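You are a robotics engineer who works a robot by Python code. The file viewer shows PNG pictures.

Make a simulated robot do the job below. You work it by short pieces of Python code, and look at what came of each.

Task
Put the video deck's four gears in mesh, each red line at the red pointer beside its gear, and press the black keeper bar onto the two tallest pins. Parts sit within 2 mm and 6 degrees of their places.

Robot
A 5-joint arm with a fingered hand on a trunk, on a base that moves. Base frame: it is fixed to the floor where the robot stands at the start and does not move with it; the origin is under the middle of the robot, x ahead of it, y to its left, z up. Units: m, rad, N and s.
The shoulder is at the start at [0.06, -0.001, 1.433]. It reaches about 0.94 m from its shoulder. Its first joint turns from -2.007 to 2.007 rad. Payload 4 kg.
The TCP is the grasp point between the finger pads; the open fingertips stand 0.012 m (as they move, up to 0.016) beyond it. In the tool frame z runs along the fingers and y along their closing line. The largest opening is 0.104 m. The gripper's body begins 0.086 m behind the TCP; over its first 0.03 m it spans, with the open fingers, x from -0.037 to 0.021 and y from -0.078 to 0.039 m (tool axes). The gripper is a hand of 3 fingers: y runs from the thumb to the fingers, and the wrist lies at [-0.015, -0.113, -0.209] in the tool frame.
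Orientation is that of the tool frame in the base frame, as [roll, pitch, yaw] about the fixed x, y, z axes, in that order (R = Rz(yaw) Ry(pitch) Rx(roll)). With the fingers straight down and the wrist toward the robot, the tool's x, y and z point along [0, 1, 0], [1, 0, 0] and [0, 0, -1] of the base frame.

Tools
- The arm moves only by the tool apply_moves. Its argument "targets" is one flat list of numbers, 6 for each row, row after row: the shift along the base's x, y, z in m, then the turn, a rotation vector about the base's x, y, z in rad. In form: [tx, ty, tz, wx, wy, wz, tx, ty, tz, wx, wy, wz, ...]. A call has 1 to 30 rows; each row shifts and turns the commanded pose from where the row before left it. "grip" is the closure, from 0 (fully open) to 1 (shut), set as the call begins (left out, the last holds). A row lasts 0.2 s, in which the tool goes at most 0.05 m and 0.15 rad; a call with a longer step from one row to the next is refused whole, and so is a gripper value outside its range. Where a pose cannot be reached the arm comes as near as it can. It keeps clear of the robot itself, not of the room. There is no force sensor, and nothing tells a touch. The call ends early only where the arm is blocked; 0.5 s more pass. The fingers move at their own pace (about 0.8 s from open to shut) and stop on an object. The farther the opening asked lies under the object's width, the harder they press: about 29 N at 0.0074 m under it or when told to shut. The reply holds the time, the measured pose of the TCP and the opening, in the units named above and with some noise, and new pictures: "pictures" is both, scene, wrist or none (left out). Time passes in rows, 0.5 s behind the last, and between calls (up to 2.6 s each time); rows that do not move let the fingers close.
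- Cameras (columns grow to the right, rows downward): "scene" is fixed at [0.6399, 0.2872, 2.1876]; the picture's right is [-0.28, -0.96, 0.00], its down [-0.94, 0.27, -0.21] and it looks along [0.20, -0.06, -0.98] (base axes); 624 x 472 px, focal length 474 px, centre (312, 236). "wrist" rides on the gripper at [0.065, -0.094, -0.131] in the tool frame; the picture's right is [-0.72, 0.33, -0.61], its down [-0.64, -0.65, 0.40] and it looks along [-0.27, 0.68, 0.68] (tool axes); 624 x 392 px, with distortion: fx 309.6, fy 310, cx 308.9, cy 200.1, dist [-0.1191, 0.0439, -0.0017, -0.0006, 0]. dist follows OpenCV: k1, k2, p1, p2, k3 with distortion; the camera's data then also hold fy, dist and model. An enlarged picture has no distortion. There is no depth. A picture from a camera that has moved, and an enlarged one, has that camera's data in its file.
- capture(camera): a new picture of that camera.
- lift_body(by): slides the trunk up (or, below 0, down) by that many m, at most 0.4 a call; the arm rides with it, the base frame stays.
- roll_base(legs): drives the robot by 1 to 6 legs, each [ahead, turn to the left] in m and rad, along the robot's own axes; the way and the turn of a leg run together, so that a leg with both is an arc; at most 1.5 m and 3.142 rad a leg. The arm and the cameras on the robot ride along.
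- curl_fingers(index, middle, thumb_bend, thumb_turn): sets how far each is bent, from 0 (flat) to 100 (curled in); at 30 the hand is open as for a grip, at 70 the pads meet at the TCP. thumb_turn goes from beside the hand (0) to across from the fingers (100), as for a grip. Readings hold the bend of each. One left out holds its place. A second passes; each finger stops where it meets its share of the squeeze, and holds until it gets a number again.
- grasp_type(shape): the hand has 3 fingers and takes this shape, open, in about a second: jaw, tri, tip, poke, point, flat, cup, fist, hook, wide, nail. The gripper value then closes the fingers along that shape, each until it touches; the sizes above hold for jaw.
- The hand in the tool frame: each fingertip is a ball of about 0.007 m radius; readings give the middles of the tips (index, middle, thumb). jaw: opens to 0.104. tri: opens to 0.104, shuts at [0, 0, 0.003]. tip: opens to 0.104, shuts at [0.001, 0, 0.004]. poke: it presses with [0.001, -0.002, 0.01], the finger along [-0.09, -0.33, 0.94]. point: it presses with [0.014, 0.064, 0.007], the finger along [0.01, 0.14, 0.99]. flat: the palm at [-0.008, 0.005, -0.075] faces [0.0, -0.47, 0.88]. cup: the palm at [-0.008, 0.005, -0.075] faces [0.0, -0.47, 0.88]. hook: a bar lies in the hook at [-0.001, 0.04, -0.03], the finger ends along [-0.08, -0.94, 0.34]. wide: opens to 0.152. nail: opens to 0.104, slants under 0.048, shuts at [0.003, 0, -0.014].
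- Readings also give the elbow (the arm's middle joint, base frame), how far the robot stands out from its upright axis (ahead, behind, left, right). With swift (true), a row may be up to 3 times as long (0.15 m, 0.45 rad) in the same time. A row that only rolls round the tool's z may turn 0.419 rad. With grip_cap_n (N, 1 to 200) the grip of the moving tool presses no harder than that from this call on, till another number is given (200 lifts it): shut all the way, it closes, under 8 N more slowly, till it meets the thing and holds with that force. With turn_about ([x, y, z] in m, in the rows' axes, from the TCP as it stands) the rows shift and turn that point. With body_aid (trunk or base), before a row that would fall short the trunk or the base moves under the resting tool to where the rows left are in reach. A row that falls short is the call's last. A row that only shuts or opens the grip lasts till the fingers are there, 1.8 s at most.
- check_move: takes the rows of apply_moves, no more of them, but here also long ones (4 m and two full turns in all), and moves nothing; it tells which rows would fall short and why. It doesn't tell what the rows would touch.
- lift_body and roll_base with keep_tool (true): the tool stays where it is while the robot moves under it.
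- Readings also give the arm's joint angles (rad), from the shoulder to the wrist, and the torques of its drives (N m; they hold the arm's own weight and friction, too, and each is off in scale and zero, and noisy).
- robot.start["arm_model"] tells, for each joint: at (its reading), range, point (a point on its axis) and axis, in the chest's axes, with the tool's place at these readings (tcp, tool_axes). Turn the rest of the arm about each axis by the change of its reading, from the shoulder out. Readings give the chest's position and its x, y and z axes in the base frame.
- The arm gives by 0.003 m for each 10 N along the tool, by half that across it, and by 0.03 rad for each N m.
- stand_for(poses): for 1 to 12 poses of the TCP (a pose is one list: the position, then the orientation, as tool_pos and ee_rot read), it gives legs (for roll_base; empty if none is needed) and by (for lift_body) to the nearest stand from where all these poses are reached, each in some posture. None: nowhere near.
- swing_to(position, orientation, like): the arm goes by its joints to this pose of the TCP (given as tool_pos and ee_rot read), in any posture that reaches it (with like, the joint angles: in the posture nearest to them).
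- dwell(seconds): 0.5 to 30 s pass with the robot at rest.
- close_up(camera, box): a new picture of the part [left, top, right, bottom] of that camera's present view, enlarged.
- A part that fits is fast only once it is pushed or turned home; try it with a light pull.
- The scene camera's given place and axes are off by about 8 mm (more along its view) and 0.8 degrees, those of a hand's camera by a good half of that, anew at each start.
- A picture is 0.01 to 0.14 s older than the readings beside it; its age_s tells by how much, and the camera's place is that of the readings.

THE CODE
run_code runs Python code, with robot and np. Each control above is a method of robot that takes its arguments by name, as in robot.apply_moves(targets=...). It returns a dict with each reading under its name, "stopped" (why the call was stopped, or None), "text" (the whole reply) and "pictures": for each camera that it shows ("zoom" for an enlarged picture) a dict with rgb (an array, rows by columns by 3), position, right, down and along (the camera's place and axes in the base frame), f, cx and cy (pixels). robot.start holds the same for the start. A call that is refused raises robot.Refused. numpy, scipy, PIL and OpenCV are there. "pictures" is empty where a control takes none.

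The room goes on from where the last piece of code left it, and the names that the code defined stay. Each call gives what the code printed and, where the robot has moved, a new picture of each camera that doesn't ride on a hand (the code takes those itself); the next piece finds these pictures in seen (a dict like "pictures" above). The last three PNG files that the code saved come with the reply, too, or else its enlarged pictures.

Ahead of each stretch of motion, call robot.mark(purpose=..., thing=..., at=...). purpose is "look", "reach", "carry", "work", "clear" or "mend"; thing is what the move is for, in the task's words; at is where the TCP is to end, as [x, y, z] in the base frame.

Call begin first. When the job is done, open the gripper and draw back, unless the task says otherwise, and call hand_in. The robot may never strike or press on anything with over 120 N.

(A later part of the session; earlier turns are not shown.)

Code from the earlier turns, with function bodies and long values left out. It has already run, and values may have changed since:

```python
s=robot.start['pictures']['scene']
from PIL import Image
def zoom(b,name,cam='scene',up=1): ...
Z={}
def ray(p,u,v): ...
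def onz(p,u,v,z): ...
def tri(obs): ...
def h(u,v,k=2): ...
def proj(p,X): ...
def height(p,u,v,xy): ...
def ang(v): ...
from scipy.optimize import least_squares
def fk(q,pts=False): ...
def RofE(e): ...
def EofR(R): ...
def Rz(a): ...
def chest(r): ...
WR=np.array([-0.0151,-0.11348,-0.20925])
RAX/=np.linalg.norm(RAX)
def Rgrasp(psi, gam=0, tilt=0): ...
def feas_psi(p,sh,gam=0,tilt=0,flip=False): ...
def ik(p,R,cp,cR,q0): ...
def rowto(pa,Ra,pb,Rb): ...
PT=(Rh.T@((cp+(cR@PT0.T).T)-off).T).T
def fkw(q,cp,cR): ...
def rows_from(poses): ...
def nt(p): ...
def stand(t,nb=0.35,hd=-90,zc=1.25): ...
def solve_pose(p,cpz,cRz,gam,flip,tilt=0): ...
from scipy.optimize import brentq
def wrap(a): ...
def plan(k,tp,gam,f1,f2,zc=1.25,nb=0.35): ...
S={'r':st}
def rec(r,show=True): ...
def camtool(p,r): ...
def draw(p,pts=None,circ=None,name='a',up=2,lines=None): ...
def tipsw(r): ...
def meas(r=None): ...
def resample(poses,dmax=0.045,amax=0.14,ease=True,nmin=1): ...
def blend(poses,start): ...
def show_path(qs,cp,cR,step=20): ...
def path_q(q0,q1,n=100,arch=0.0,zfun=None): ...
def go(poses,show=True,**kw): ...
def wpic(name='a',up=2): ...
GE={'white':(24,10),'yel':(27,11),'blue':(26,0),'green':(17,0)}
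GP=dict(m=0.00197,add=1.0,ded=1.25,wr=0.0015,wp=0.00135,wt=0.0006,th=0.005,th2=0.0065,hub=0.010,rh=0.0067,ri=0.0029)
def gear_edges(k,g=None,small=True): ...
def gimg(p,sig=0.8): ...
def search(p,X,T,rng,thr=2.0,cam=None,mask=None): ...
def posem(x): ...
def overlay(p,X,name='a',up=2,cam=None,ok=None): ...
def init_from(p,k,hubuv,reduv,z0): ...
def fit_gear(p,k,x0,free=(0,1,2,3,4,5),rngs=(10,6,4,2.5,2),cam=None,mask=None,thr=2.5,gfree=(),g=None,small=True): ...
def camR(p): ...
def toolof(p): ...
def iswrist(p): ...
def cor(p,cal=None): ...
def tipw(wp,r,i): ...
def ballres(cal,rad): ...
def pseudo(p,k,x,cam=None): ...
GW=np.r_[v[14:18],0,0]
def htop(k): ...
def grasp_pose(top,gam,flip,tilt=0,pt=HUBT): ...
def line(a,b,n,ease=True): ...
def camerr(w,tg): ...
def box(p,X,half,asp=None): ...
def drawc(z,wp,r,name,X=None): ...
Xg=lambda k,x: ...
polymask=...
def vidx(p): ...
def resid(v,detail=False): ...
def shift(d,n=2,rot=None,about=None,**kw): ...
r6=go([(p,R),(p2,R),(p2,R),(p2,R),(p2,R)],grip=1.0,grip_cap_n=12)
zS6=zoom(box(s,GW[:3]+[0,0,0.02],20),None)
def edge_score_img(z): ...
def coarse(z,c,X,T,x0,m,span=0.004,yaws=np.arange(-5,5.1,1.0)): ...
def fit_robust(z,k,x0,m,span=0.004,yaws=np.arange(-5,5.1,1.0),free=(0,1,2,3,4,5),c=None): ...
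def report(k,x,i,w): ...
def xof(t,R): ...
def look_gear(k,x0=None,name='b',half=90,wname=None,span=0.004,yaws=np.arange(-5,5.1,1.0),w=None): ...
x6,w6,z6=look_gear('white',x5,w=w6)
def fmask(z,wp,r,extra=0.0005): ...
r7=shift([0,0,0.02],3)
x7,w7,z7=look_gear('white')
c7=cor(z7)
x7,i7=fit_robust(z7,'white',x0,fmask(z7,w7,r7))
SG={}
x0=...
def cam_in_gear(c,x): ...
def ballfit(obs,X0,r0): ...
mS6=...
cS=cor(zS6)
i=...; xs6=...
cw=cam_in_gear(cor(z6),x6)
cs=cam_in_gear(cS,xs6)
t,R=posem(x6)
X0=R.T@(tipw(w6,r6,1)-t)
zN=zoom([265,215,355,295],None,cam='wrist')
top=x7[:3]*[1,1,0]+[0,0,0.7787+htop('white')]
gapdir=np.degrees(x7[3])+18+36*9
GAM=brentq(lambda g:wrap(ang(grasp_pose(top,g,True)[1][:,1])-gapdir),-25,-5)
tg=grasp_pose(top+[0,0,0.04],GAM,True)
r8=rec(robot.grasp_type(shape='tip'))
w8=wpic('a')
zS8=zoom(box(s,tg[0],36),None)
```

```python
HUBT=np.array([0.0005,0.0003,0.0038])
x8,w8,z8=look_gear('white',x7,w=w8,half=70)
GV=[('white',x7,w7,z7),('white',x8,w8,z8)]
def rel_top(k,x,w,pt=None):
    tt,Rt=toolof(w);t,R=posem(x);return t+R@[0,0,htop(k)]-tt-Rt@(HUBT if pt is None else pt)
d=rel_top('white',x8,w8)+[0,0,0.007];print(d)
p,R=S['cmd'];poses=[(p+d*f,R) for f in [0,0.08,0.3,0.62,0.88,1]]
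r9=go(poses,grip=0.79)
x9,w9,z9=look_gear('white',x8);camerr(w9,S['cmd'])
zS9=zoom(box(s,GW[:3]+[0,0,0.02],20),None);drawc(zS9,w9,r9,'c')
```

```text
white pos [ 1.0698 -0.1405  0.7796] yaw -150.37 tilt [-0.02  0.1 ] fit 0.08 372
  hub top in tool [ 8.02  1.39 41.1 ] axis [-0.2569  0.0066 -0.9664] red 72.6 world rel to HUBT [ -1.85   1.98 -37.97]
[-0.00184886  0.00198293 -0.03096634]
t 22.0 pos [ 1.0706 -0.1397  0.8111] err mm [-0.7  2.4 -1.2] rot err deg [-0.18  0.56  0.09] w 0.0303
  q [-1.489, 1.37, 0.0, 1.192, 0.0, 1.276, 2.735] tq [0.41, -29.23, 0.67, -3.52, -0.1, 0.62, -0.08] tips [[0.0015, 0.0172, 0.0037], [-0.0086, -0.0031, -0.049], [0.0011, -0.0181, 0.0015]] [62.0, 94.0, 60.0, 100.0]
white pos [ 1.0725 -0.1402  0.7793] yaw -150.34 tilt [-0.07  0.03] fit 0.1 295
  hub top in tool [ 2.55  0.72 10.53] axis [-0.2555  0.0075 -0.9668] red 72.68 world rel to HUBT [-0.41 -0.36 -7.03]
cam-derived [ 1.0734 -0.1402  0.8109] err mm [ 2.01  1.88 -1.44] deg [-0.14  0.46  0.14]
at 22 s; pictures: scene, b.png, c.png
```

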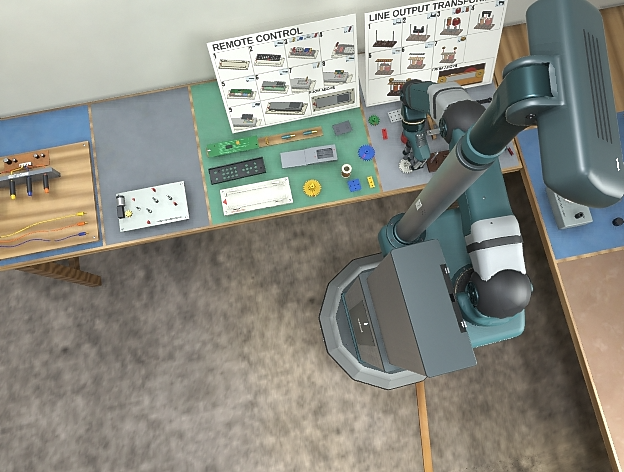

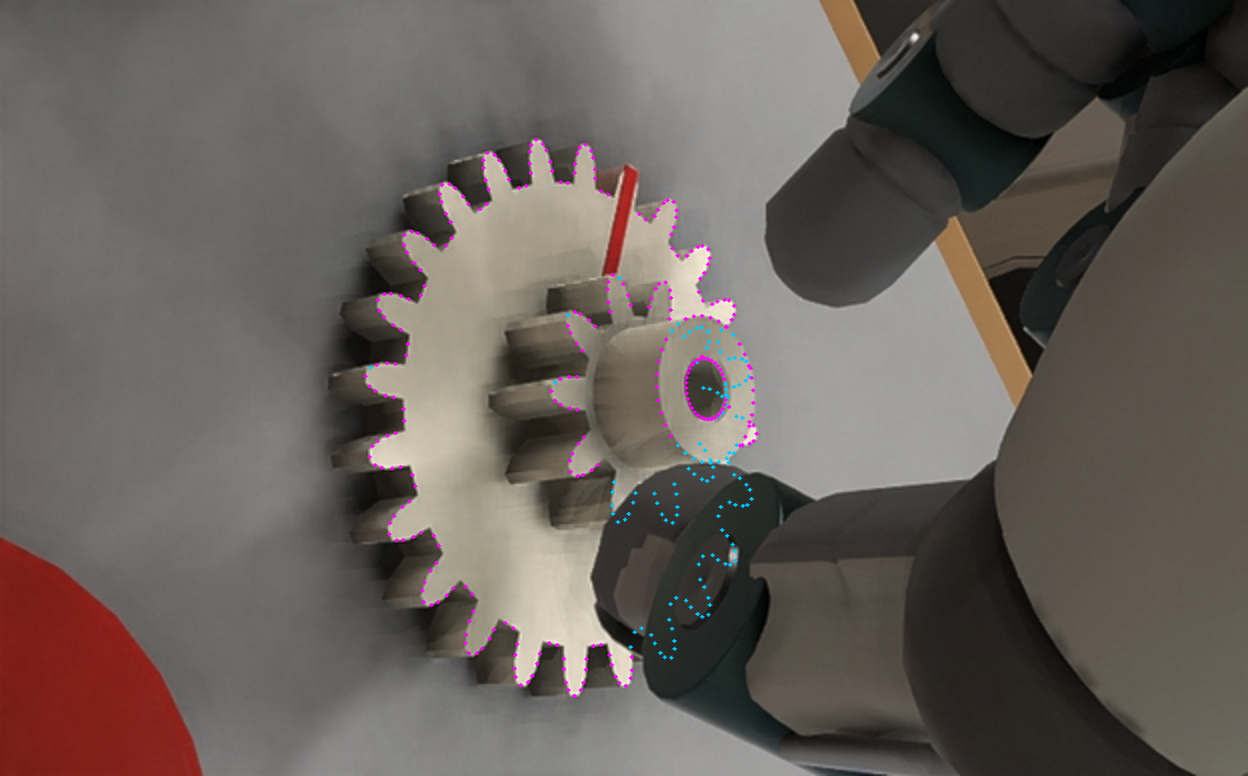

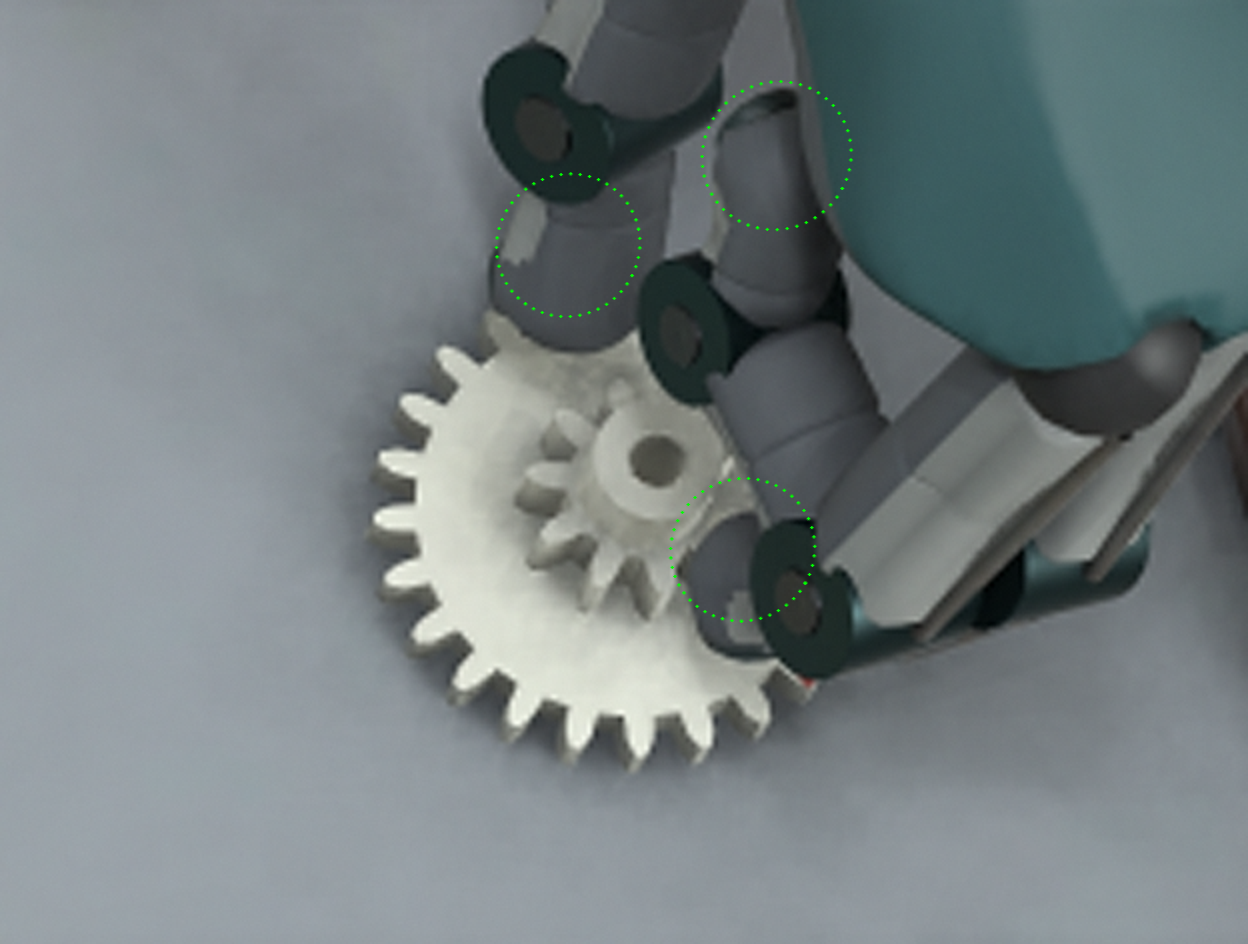

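```python
mS9=polymask([[(480,330),(480,0),(1248,0),(1248,700),(800,700),(700,660),(670,580),(720,480),(690,410),(630,350),(560,365)]])
cS=cor(zS9);xs9,i=fit_gear(zS9,'white',np.r_[1.0703,-0.1405,SG['white'][2],x9[3],0,0],free=(0,1,3),cam=cS,mask=mS9,rngs=(8,5,3,2));print(xs9,i['med'],i['n'])
def pads(z,w,x,zs,xs,r,L):
    cw=cam_in_gear(cor(z),x);cs=cam_in_gear(cor(zs),xs);t,R=posem(x);tt,Rt=toolof(w);out=[]
    for n,i_,uw,us,r0 in L:
        X0=R.T@(tipw(w,r,i_)-t);vv,e=ballfit([(cw,uw),(cs,us)],X0,r0);out.append(R@vv[:3])
        print(n,'reading',(X0*1e3).round(1),'seen',(vv*1e3).round(1),'r',round(np.hypot(*vv[:2])*1e3,1),'ang',round(ang(vv)),'res',round(e*1e3,2),'tool',(Rt.T@(t+R@vv[:3]-tt)*1e3).round(1))
    return out
a,b=pads(z9,w9,x9,zS9,xs9,r9,[('index',0,[(766,205),(765,240),(778,275),(803,297),(838,307),(868,298)],[(683,580),(692,548),(720,522),(750,513),(692,622),(720,650)],0.007),
 ('thumb',2,[(591,578),(600,535),(625,497),(660,474),(700,464)],[(490,275),(500,315),(530,342),(575,353),(615,344),(640,325)],0.008)])
print((a*1e3).round(2),(b*1e3).round(2),((a+b)/2*1e3).round(2),ang(a-b))
```

```text
[ 1.0704872  -0.14172016  0.77785738 -2.62441602  0.          0.        ] 0.24668462407640476 226
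index reading [15.9 -4.3 27.8] seen [17.1 -6.  28.6  7.3] r 18.1 ang -19 res 0.54 tool [ 0.1 18.9  3.3]
thumb reading [-17.7   6.6  29.8] seen [-18.3   5.5  28.5   8.1] r 19.1 ang 163 res 0.42 tool [  0.2 -18.4   3. ]
[-17.83  -3.18  28.61] [18.68  4.29 28.53] [ 0.43  0.55 28.57] -168.43107364323777
at 22 s; pictures: none, as the robot has not moved
```

```python
p,R=S['cmd'];d=np.array([0.0,-0.0004,-0.0098]);poses=[(p+d*f,R) for f in [0,0.35,0.8,1]]
r10=go(poses,grip=0.845)
x10,w10,z10=look_gear('white',x9);camerr(w10,S['cmd'])
zS10=zoom(box(s,GW[:3]+[0,0,0.02],20),None);drawc(zS10,w10,r10,'c')
```

```text
t 23.1 pos [ 1.0713 -0.1422  0.8024] err mm [-0.   0.3 -0.1] rot err deg [-0.05  0.53  0.13] w 0.0126
  q [-1.485, 1.396, 0.0, 1.168, 0.0, 1.274, 2.733] tq [0.01, -29.29, 0.18, -4.29, -0.05, 0.46, -0.02] tips [[-0.0004, 0.0148, 0.0039], [-0.0089, -0.0034, -0.0466], [-0.0007, -0.0171, 0.0024]] [63.0, 93.0, 65.0, 100.0]
white pos [ 1.0702 -0.1409  0.7801] yaw -150.38 tilt [ 0.01 -0.01] fit 0.11 219
  hub top in tool [-0.7   0.46  1.56] axis [-0.2566  0.0085 -0.9665] red 72.66 world rel to HUBT [-0.26  0.55  2.47]
cam-derived [ 1.0709 -0.1418  0.8022] err mm [-0.47  0.64 -0.32] deg [-0.01  0.48  0.09]
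at 23 s; pictures: scene, b.png, c.png
```

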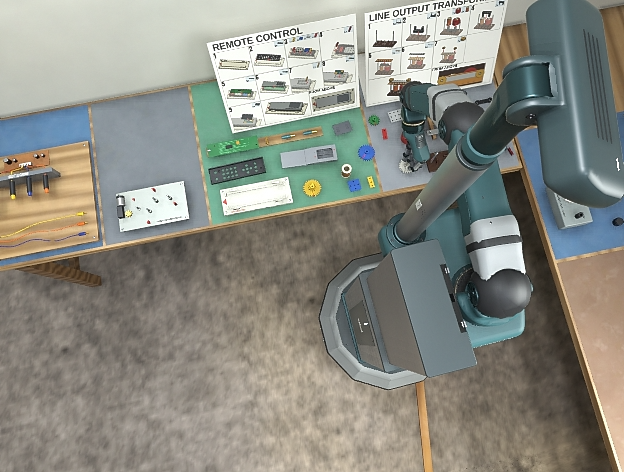

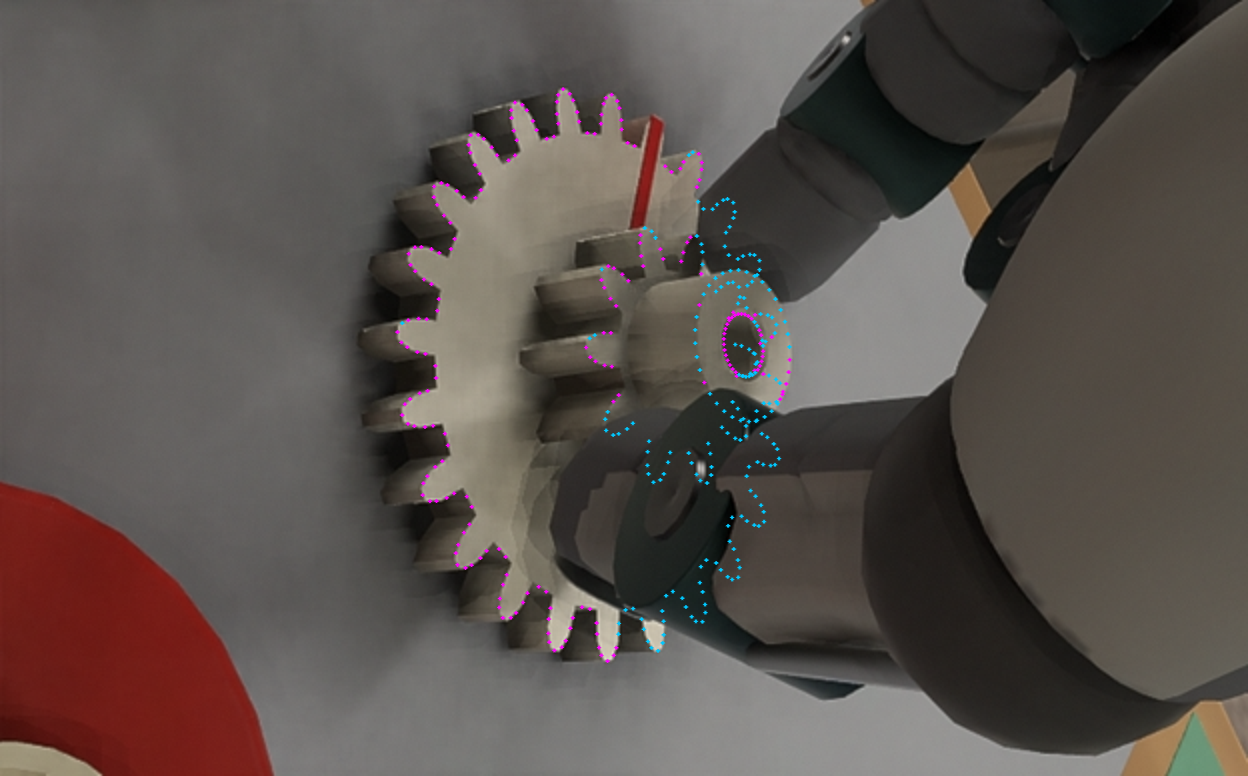

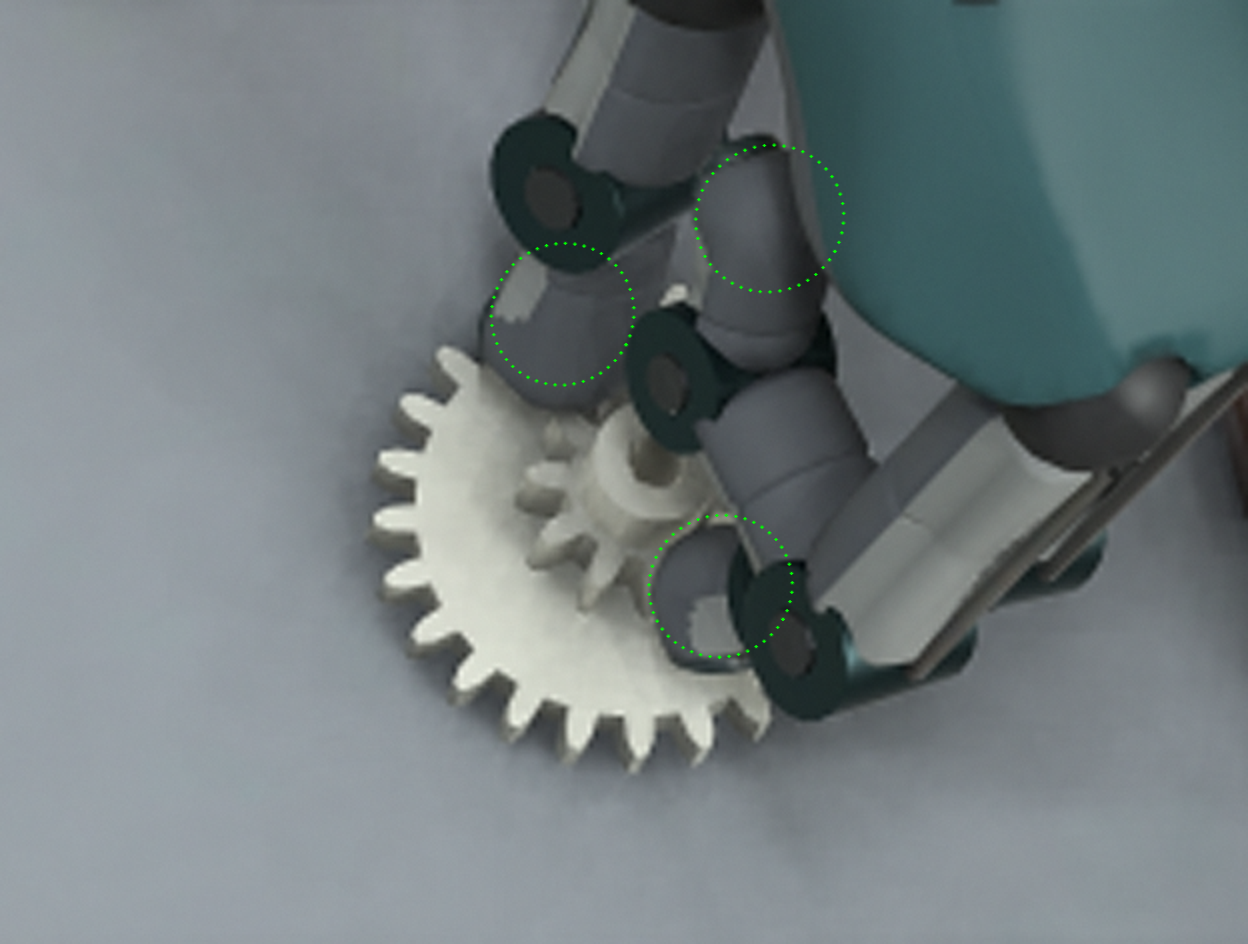

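```python
p,R=S['cmd']
r11=go([(p,R),(p,R)],grip=1.0,grip_cap_n=9)
x11,w11,z11=look_gear('white',x10);camerr(w11,S['cmd'])
zS11=zoom(box(s,GW[:3]+[0,0,0.02],20),None);drawc(zS11,w11,r11,'c')
```

```text
t 24.2 pos [ 1.0709 -0.1425  0.8013] err mm [-0.4 -0.  -1.2] rot err deg [-0.05  0.53  0.13] w 0.0051
  q [-1.485, 1.395, 0.0, 1.169, 0.0, 1.274, 2.733] tq [0.14, -28.01, -0.16, -3.82, -0.04, 0.31, -0.04] tips [[0.0006, 0.0112, 0.005], [-0.0088, -0.0028, -0.0525], [-0.0005, -0.0115, 0.0029]] [66.0, 96.0, 68.0, 100.0]
white pos [ 1.07   -0.1409  0.7802] yaw -150.27 tilt [ 0.01 -0.02] fit 0.07 193
  hub top in tool [-0.42  0.34  1.97] axis [-0.2566  0.0093 -0.9665] red 72.53 world rel to HUBT [-0.11  0.41  2.01]
cam-derived [ 1.0705 -0.1417  0.8028] err mm [-0.83  0.74  0.25] deg [-0.02  0.52  0.08]
at 24 s; pictures: scene, b.png, c.png
```

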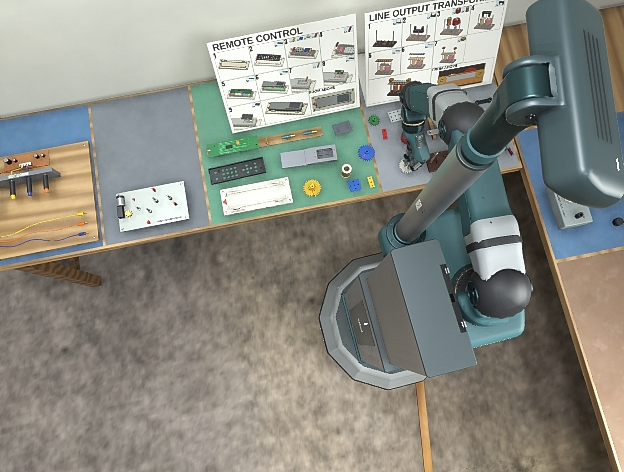

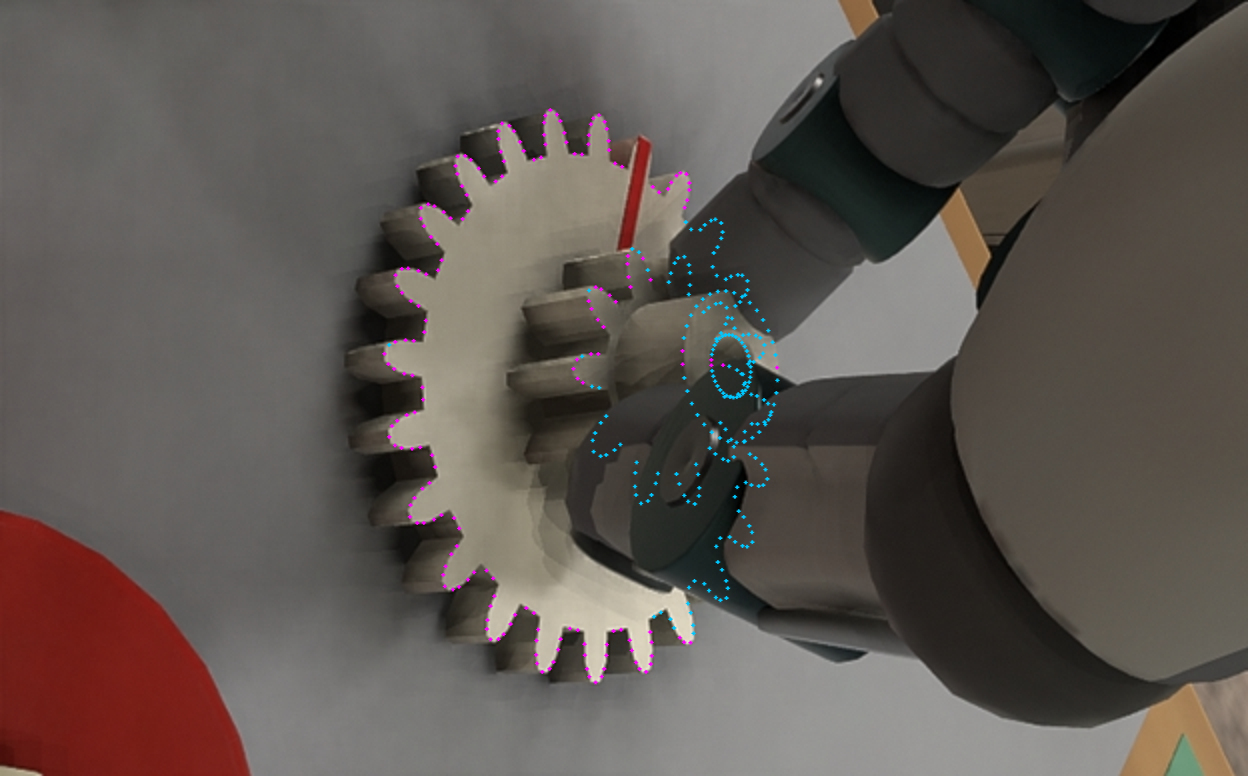

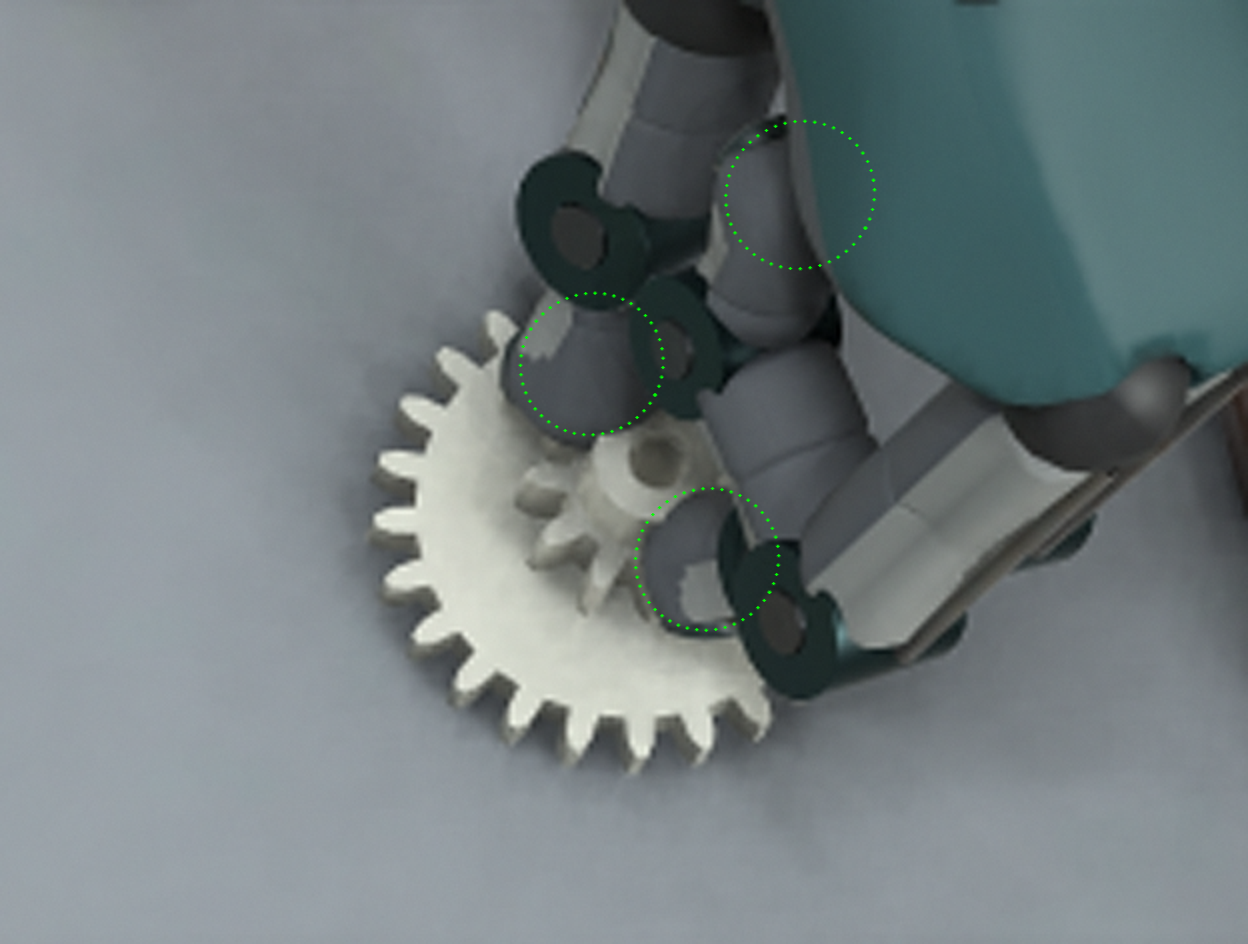

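```python
robot.mark(purpose='carry',thing='white gear',at=[1.165,0.70,0.82])
r12=shift([0,0,0.016],3)
x12,w12,z12=look_gear('white',span=0.005);camerr(w12,S['cmd'])
```

```text
t 25.3 pos [ 1.0704 -0.1411  0.8185] err mm [-0.9  1.4 -0. ] rot err deg [-0.14  0.4   0.1 ] w 0.0056
  q [-1.485, 1.347, 0.0, 1.215, 0.0, 1.274, 2.733] tq [-0.02, -28.25, 0.06, -4.47, -0.08, 0.76, -0.07] tips [[0.0006, 0.0112, 0.005], [-0.009, -0.0031, -0.0561], [-0.0005, -0.0115, 0.0029]] [65.0, 99.0, 67.0, 100.0]
white pos [ 1.0708 -0.1402  0.7956] yaw -150.65 tilt [ 0.76 -1.76] fit 0.08 198
  hub top in tool [-0.68  0.23  2.43] axis [-0.2476  0.0394 -0.968 ] red 72.41 world rel to HUBT [-0.08  0.79  1.62]
cam-derived [ 1.0707 -0.1417  0.8186] err mm [-0.67  0.81  0.09] deg [-0.13  0.36  0.04]
at 25 s; pictures: scene, b.png
```

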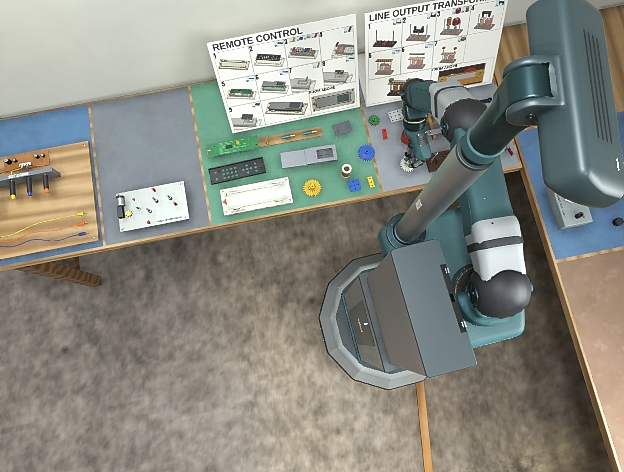

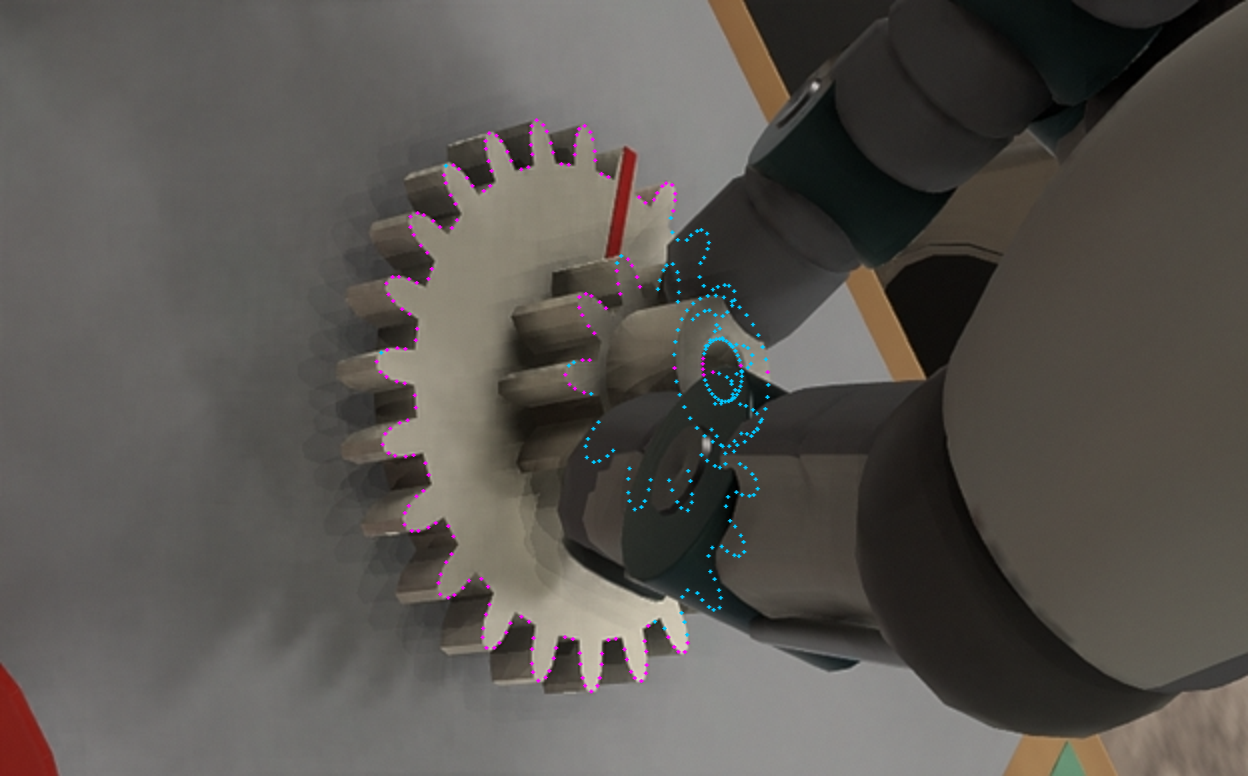

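```python
GP['hub']=0.0078
def deck_from_scene(zp):
    c=lambda n:cor(Z[n])
    Pn=[onz(c('p12'),*h(531,528),zp),onz(c('p12'),*h(888,613),zp),onz(c('p34'),*h(345,546),zp),onz(c('p34'),*h(776,464),zp)]
    return Pn
for zp in [0.78,0.785,0.79]:
    Pn=deck_from_scene(zp);print(zp,[round(np.linalg.norm(a-b)*1e3,2) for a,b in zip(Pn,Pn[1:])])
zp=0.787;Pn=deck_from_scene(zp);print(np.array(Pn).round(4))
c=lambda n:cor(Z[n])
pts=[onz(c('p12'),*h(407,302),zp),(onz(c('pl'),*h(633,750),zp)+onz(c('pl'),*h(712,750),zp))/2,onz(c('p34'),*h(290,273),zp),(onz(c('p34'),*h(934,695),zp)+onz(c('p34'),*h(993,645),zp))/2]
YAW=dict(zip(['white','yel','blue','green'],[ang(a-b) for a,b in zip(pts,Pn)]));print(YAW)
for n,(zz,uv) in enumerate([('p12',(444,466)),('p12',(783,533)),('p34',(221,440)),('p34',(663,356))]): print(height(c(zz),*h(*uv),Pn[n][:2])[0]-zp)
for n,(zz,uv) in enumerate([('p12',(523,523)),('p12',(857,590)),('p34',(289,500)),('p34',(726,417))]): print('sh',height(c(zz),*h(*uv),Pn[n][:2])[0]-zp)
eL=onz(cor(s),0,804/3,0.7787);eR=onz(cor(s),1563/3,503/3,0.7787);tv=(eL-eR)[:2];tv/=np.linalg.norm(tv);nv=np.array([tv[1],-tv[0]]);nE=nv@eL[:2];print(nE,ang(nv),nt(S['r']['robot x, y, heading']))
def tool_for(gpos,yaw,held=None):
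    ht,hR=held or S['held'];R=Rz(yaw)@hR.T;return np.array(gpos)-R@ht,R
def stand_line(p,R,nb,hd,flip=False):
    """base xy on the line n=nb, heading hd (deg), from which (p,R) is reached exactly"""
    w=(p+R@WR)[:2];u=(R@RAX)[:2];u/=np.linalg.norm(u);o=(Rz(hd)@PT[1])[:2]
    lam=(nv@(w-o)-nb)/(nv@u);return w-o-lam*u,abs(lam)
tg=tool_for(Pn[0]+[0,0,0.035],YAW['white'])
for nb in [0.637,0.65]:
    b,lam=stand_line(*tg,nb,ang(nv)-90);print(b,nt(b),lam)
    cpz=np.r_[b,1.2608];cRz=Rz(ang(nv)-90);print(ik(*tg,cpz,cRz,[-1.3,1.05,0,2,0,-0.6,-0.4]))
```

```text
0.78 [np.float64(37.24), np.float64(37.38), np.float64(43.36)]
0.785 [np.float64(37.11), np.float64(37.25), np.float64(43.21)]
0.79 [np.float64(36.98), np.float64(37.12), np.float64(43.06)]
[[1.1641 0.6986 0.787 ]
 [1.1458 0.6664 0.787 ]
 [1.172  0.64   0.787 ]
 [1.1684 0.597  0.787 ]]
{'white': np.float64(15.259895536915963), 'yel': np.float64(164.03776043874376), 'blue': np.float64(-1.276483784342772), 'green': np.float64(-152.84125901098827)}
0.02315854839647502
0.02994769836394917
0.036776240625944756
0.03676849266872828
sh 0.0020620739583360193
sh 0.00887671412732638
sh 0.016543678505209436
sh 0.0163600403651899
1.0021430747530553 -4.791327944441512 [0.63521999 0.02394169]
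[0.71639826 0.92059814] [0.637      0.97721974] 0.3528276217200617
(array([-1.31037478,  1.03084792,  0.        ,  2.09583044,  0.        , -0.70894105, -0.38337505]), np.float64(7.056463556414875e-06))
[0.72906342 0.91605953] [0.65       0.97375486] 0.33937379842354665
(array([-1.31037634,  1.02662567,  0.        ,  2.13626971,  0.        , -0.74515807, -0.38337379]), np.float64(7.282456740830564e-06))
at 25 s; pictures: none, as the robot has not moved
```

```python
r13=shift([0,0,0.075],4)
x13,w13,z13=look_gear('white');camerr(w13,S['cmd'])
```

```text
t 26.5 pos [ 1.0705 -0.1436  0.8921] err mm [-0.8 -1.1 -1.4] rot err deg [-0.12  0.29  0.02] w 0.0056
  q [-1.485, 1.162, 0.0, 1.347, 0.0, 1.326, 2.733] tq [-0.06, -27.65, 0.29, -4.62, -0.06, 0.72, -0.09] tips [[0.0006, 0.0112, 0.005], [-0.009, -0.0031, -0.0561], [-0.0005, -0.0115, 0.0029]] [65.0, 99.0, 67.0, 100.0]
white pos [ 1.071  -0.1411  0.8684] yaw -150.8 tilt [ 0.75 -1.78] fit 0.08 192
  hub top in tool [-0.63  0.28  2.41] axis [-0.2473  0.0397 -0.9681] red 72.58 world rel to HUBT [-0.12  0.73  1.63]
cam-derived [ 1.0709 -0.1425  0.8914] err mm [-0.4  -0.01 -2.16] deg [-0.16  0.36  0.07]
at 27 s; pictures: scene, b.png
```

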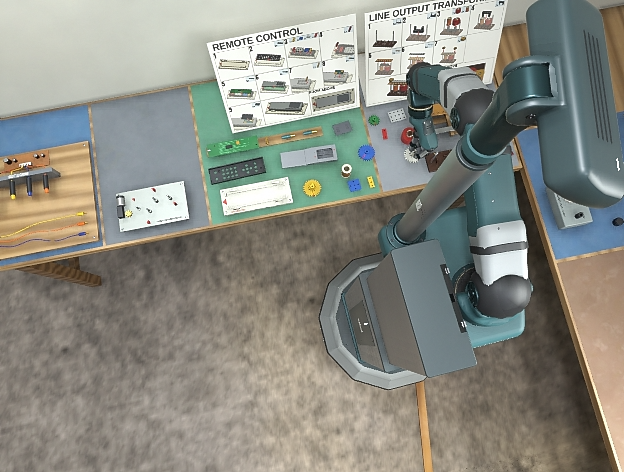

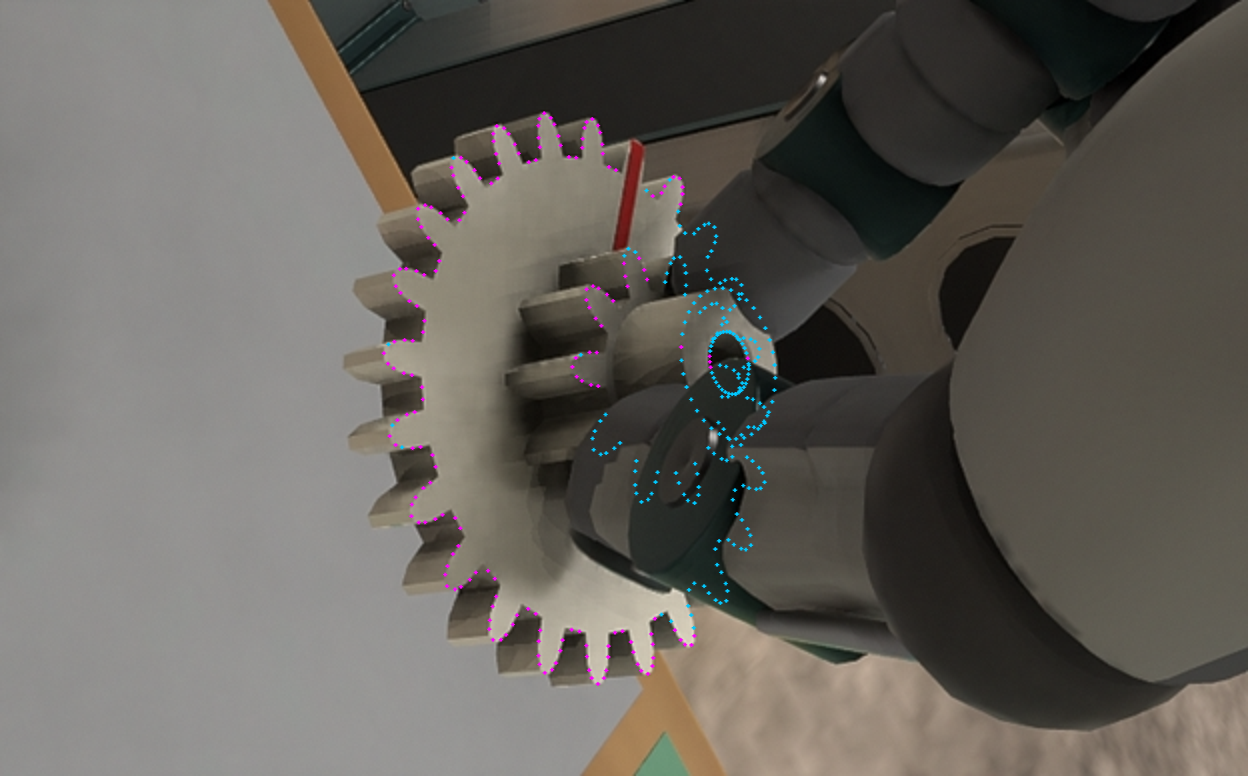

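```python
def base_now(): b=S['r']['robot x, y, heading'];return np.array(b[:2]),np.degrees(b[2])
def arc_to(b):
    b0,h0=base_now();d=b-b0;L=np.linalg.norm(d);a=wrap(ang(d)-h0);sg=1
    if abs(a)>90: sg=-1;a=wrap(a+180)
    th=np.radians(2*a);return [float(sg*L*((th/2)/np.sin(th/2) if abs(th)>1e-6 else 1)),float(th)],h0+2*a
def plan_stand(tg,nb):
    hd=base_now()[1]
    for i in range(4):
        b,lam=stand_line(*tg,nb,hd);leg,hd=arc_to(b)
    return b,hd,leg
def drive(legs,**kw):
    b0,h0=base_now();r=rec(robot.roll_base(legs=legs,**kw),False);b1,h1=base_now()
    if not kw.get('keep_tool'):
        D=Rz(h1-h0);p,R=S['cmd'];S['cmd']=(np.r_[b1,0]+D@(p-np.r_[b0,0]),D@R)
    print('t',r['t'],'base',b1,round(h1,2),'nt',nt(b1).round(4),'stopped',r['stopped'],'tool',r['tool_pos'],'cmd',S['cmd'][0].round(4),'chest z',r['chest axes'][2],r['chest position'])
    return r
Pn=deck_from_scene(0.79)
tg=tool_for(Pn[0]+[0,0,0.035],YAW['white'])
b,hd,leg=plan_stand(tg,0.635);print(b,hd,leg,nt(b))
r14=drive([leg])
x14,w14,z14=look_gear('white',wname='a')
```

```text
[0.71424723 0.91887992] -97.71102424865528 [-0.951801798066373, -0.10237908863505309] [0.635      0.97532784]
t 31.4 base [0.7174 0.9231] -98.61 nt [0.6378 0.9798] stopped None tool [1.1413, 0.7639, 0.8922] cmd [1.1374 0.7593 0.8935] chest z [0.0003, 0.0003, 1.0] [0.7177, 0.9253, 1.2615]
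white pos [1.1406 0.7639 0.8689] yaw -157.47 tilt [ 0.55 -1.73] fit 0.09 187
  hub top in tool [-0.63  0.3   2.44] axis [-0.2467  0.0396 -0.9683] red 72.59 world rel to HUBT [-0.05  0.75  1.6 ]
at 31 s; pictures: scene, a.png, b.png
```

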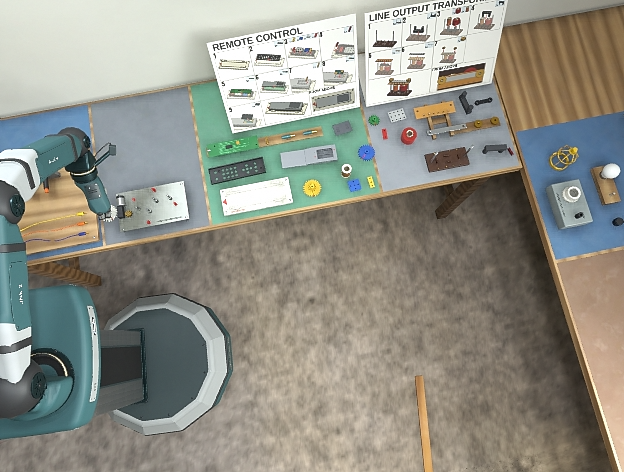

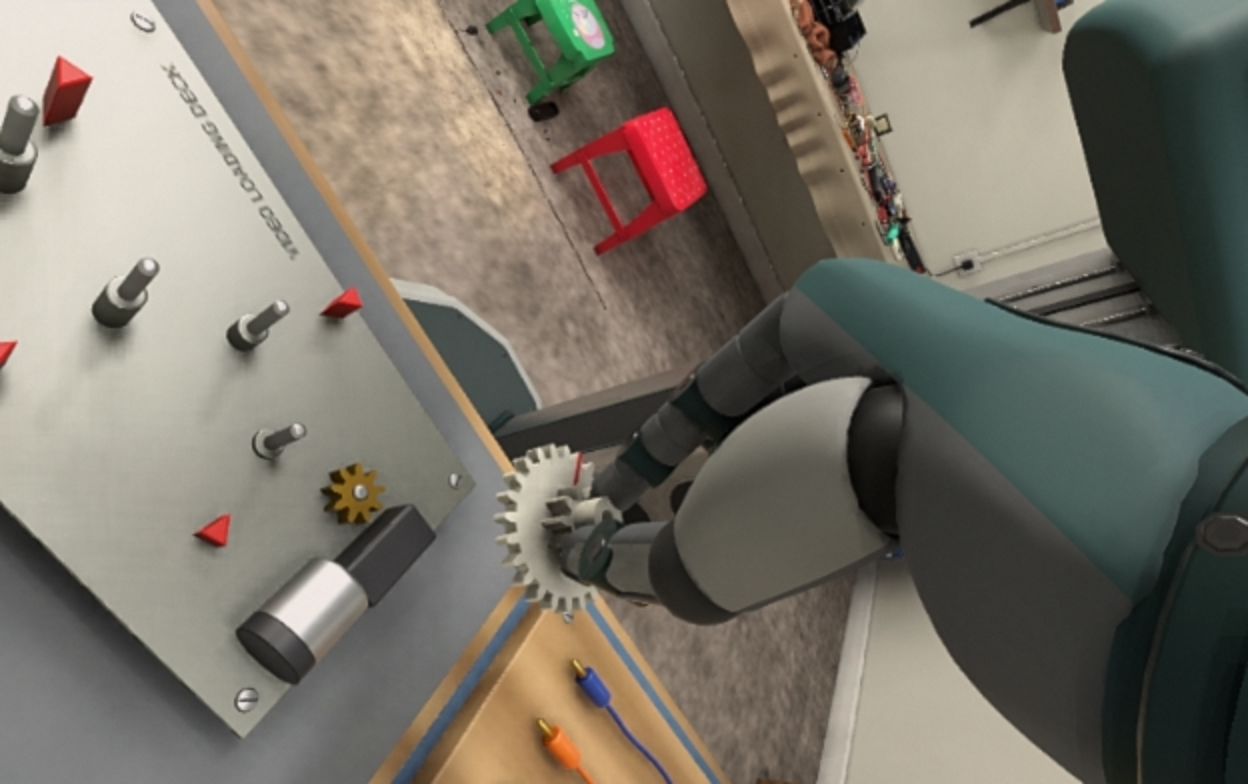

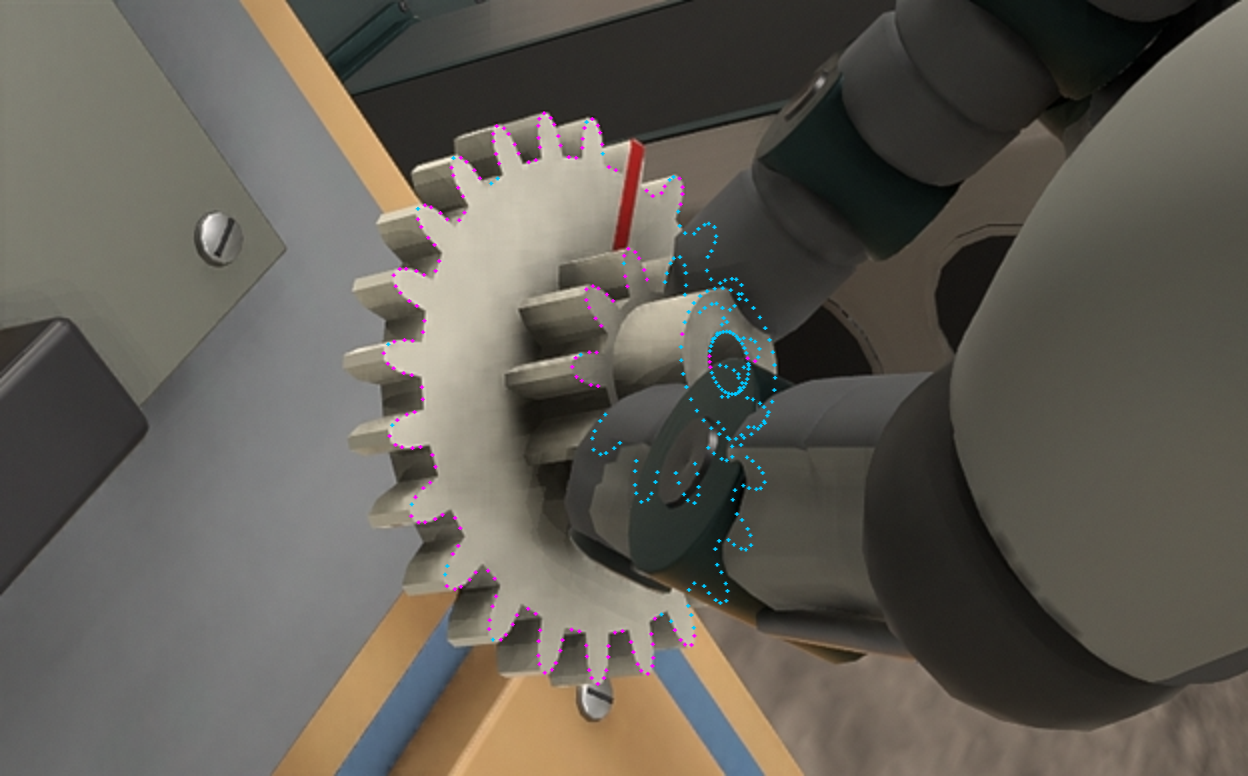

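```python
zD1=zoom([85,185,235,280],'a',cam='wrist',up=2)
zD2=zoom([30,110,200,215],'b',cam='wrist',up=2)
zD3=zoom([0,0,170,110],'c',cam='wrist',up=2)
zD4=zoom([60,290,200,392],None,cam='wrist')
zD5=zoom([0,130,100,210],None,cam='wrist')
zD0=zoom([0,0,260,392],None,cam='wrist')
zDS=zoom([112,175,192,235],None)
for z in (zD1,zD2,zD3,zD4,zD5,zD0): print(z['rgb'].shape,z['f'])
```

```text
(388, 624, 3) 1180.3
(388, 624, 3) 1013.4
(388, 624, 3) 980.3
(388, 624, 3) 1026.5
(388, 624, 3) 1388.0
(388, 624, 3) 283.7
at 31 s; pictures: a.png, b.png, c.png
```

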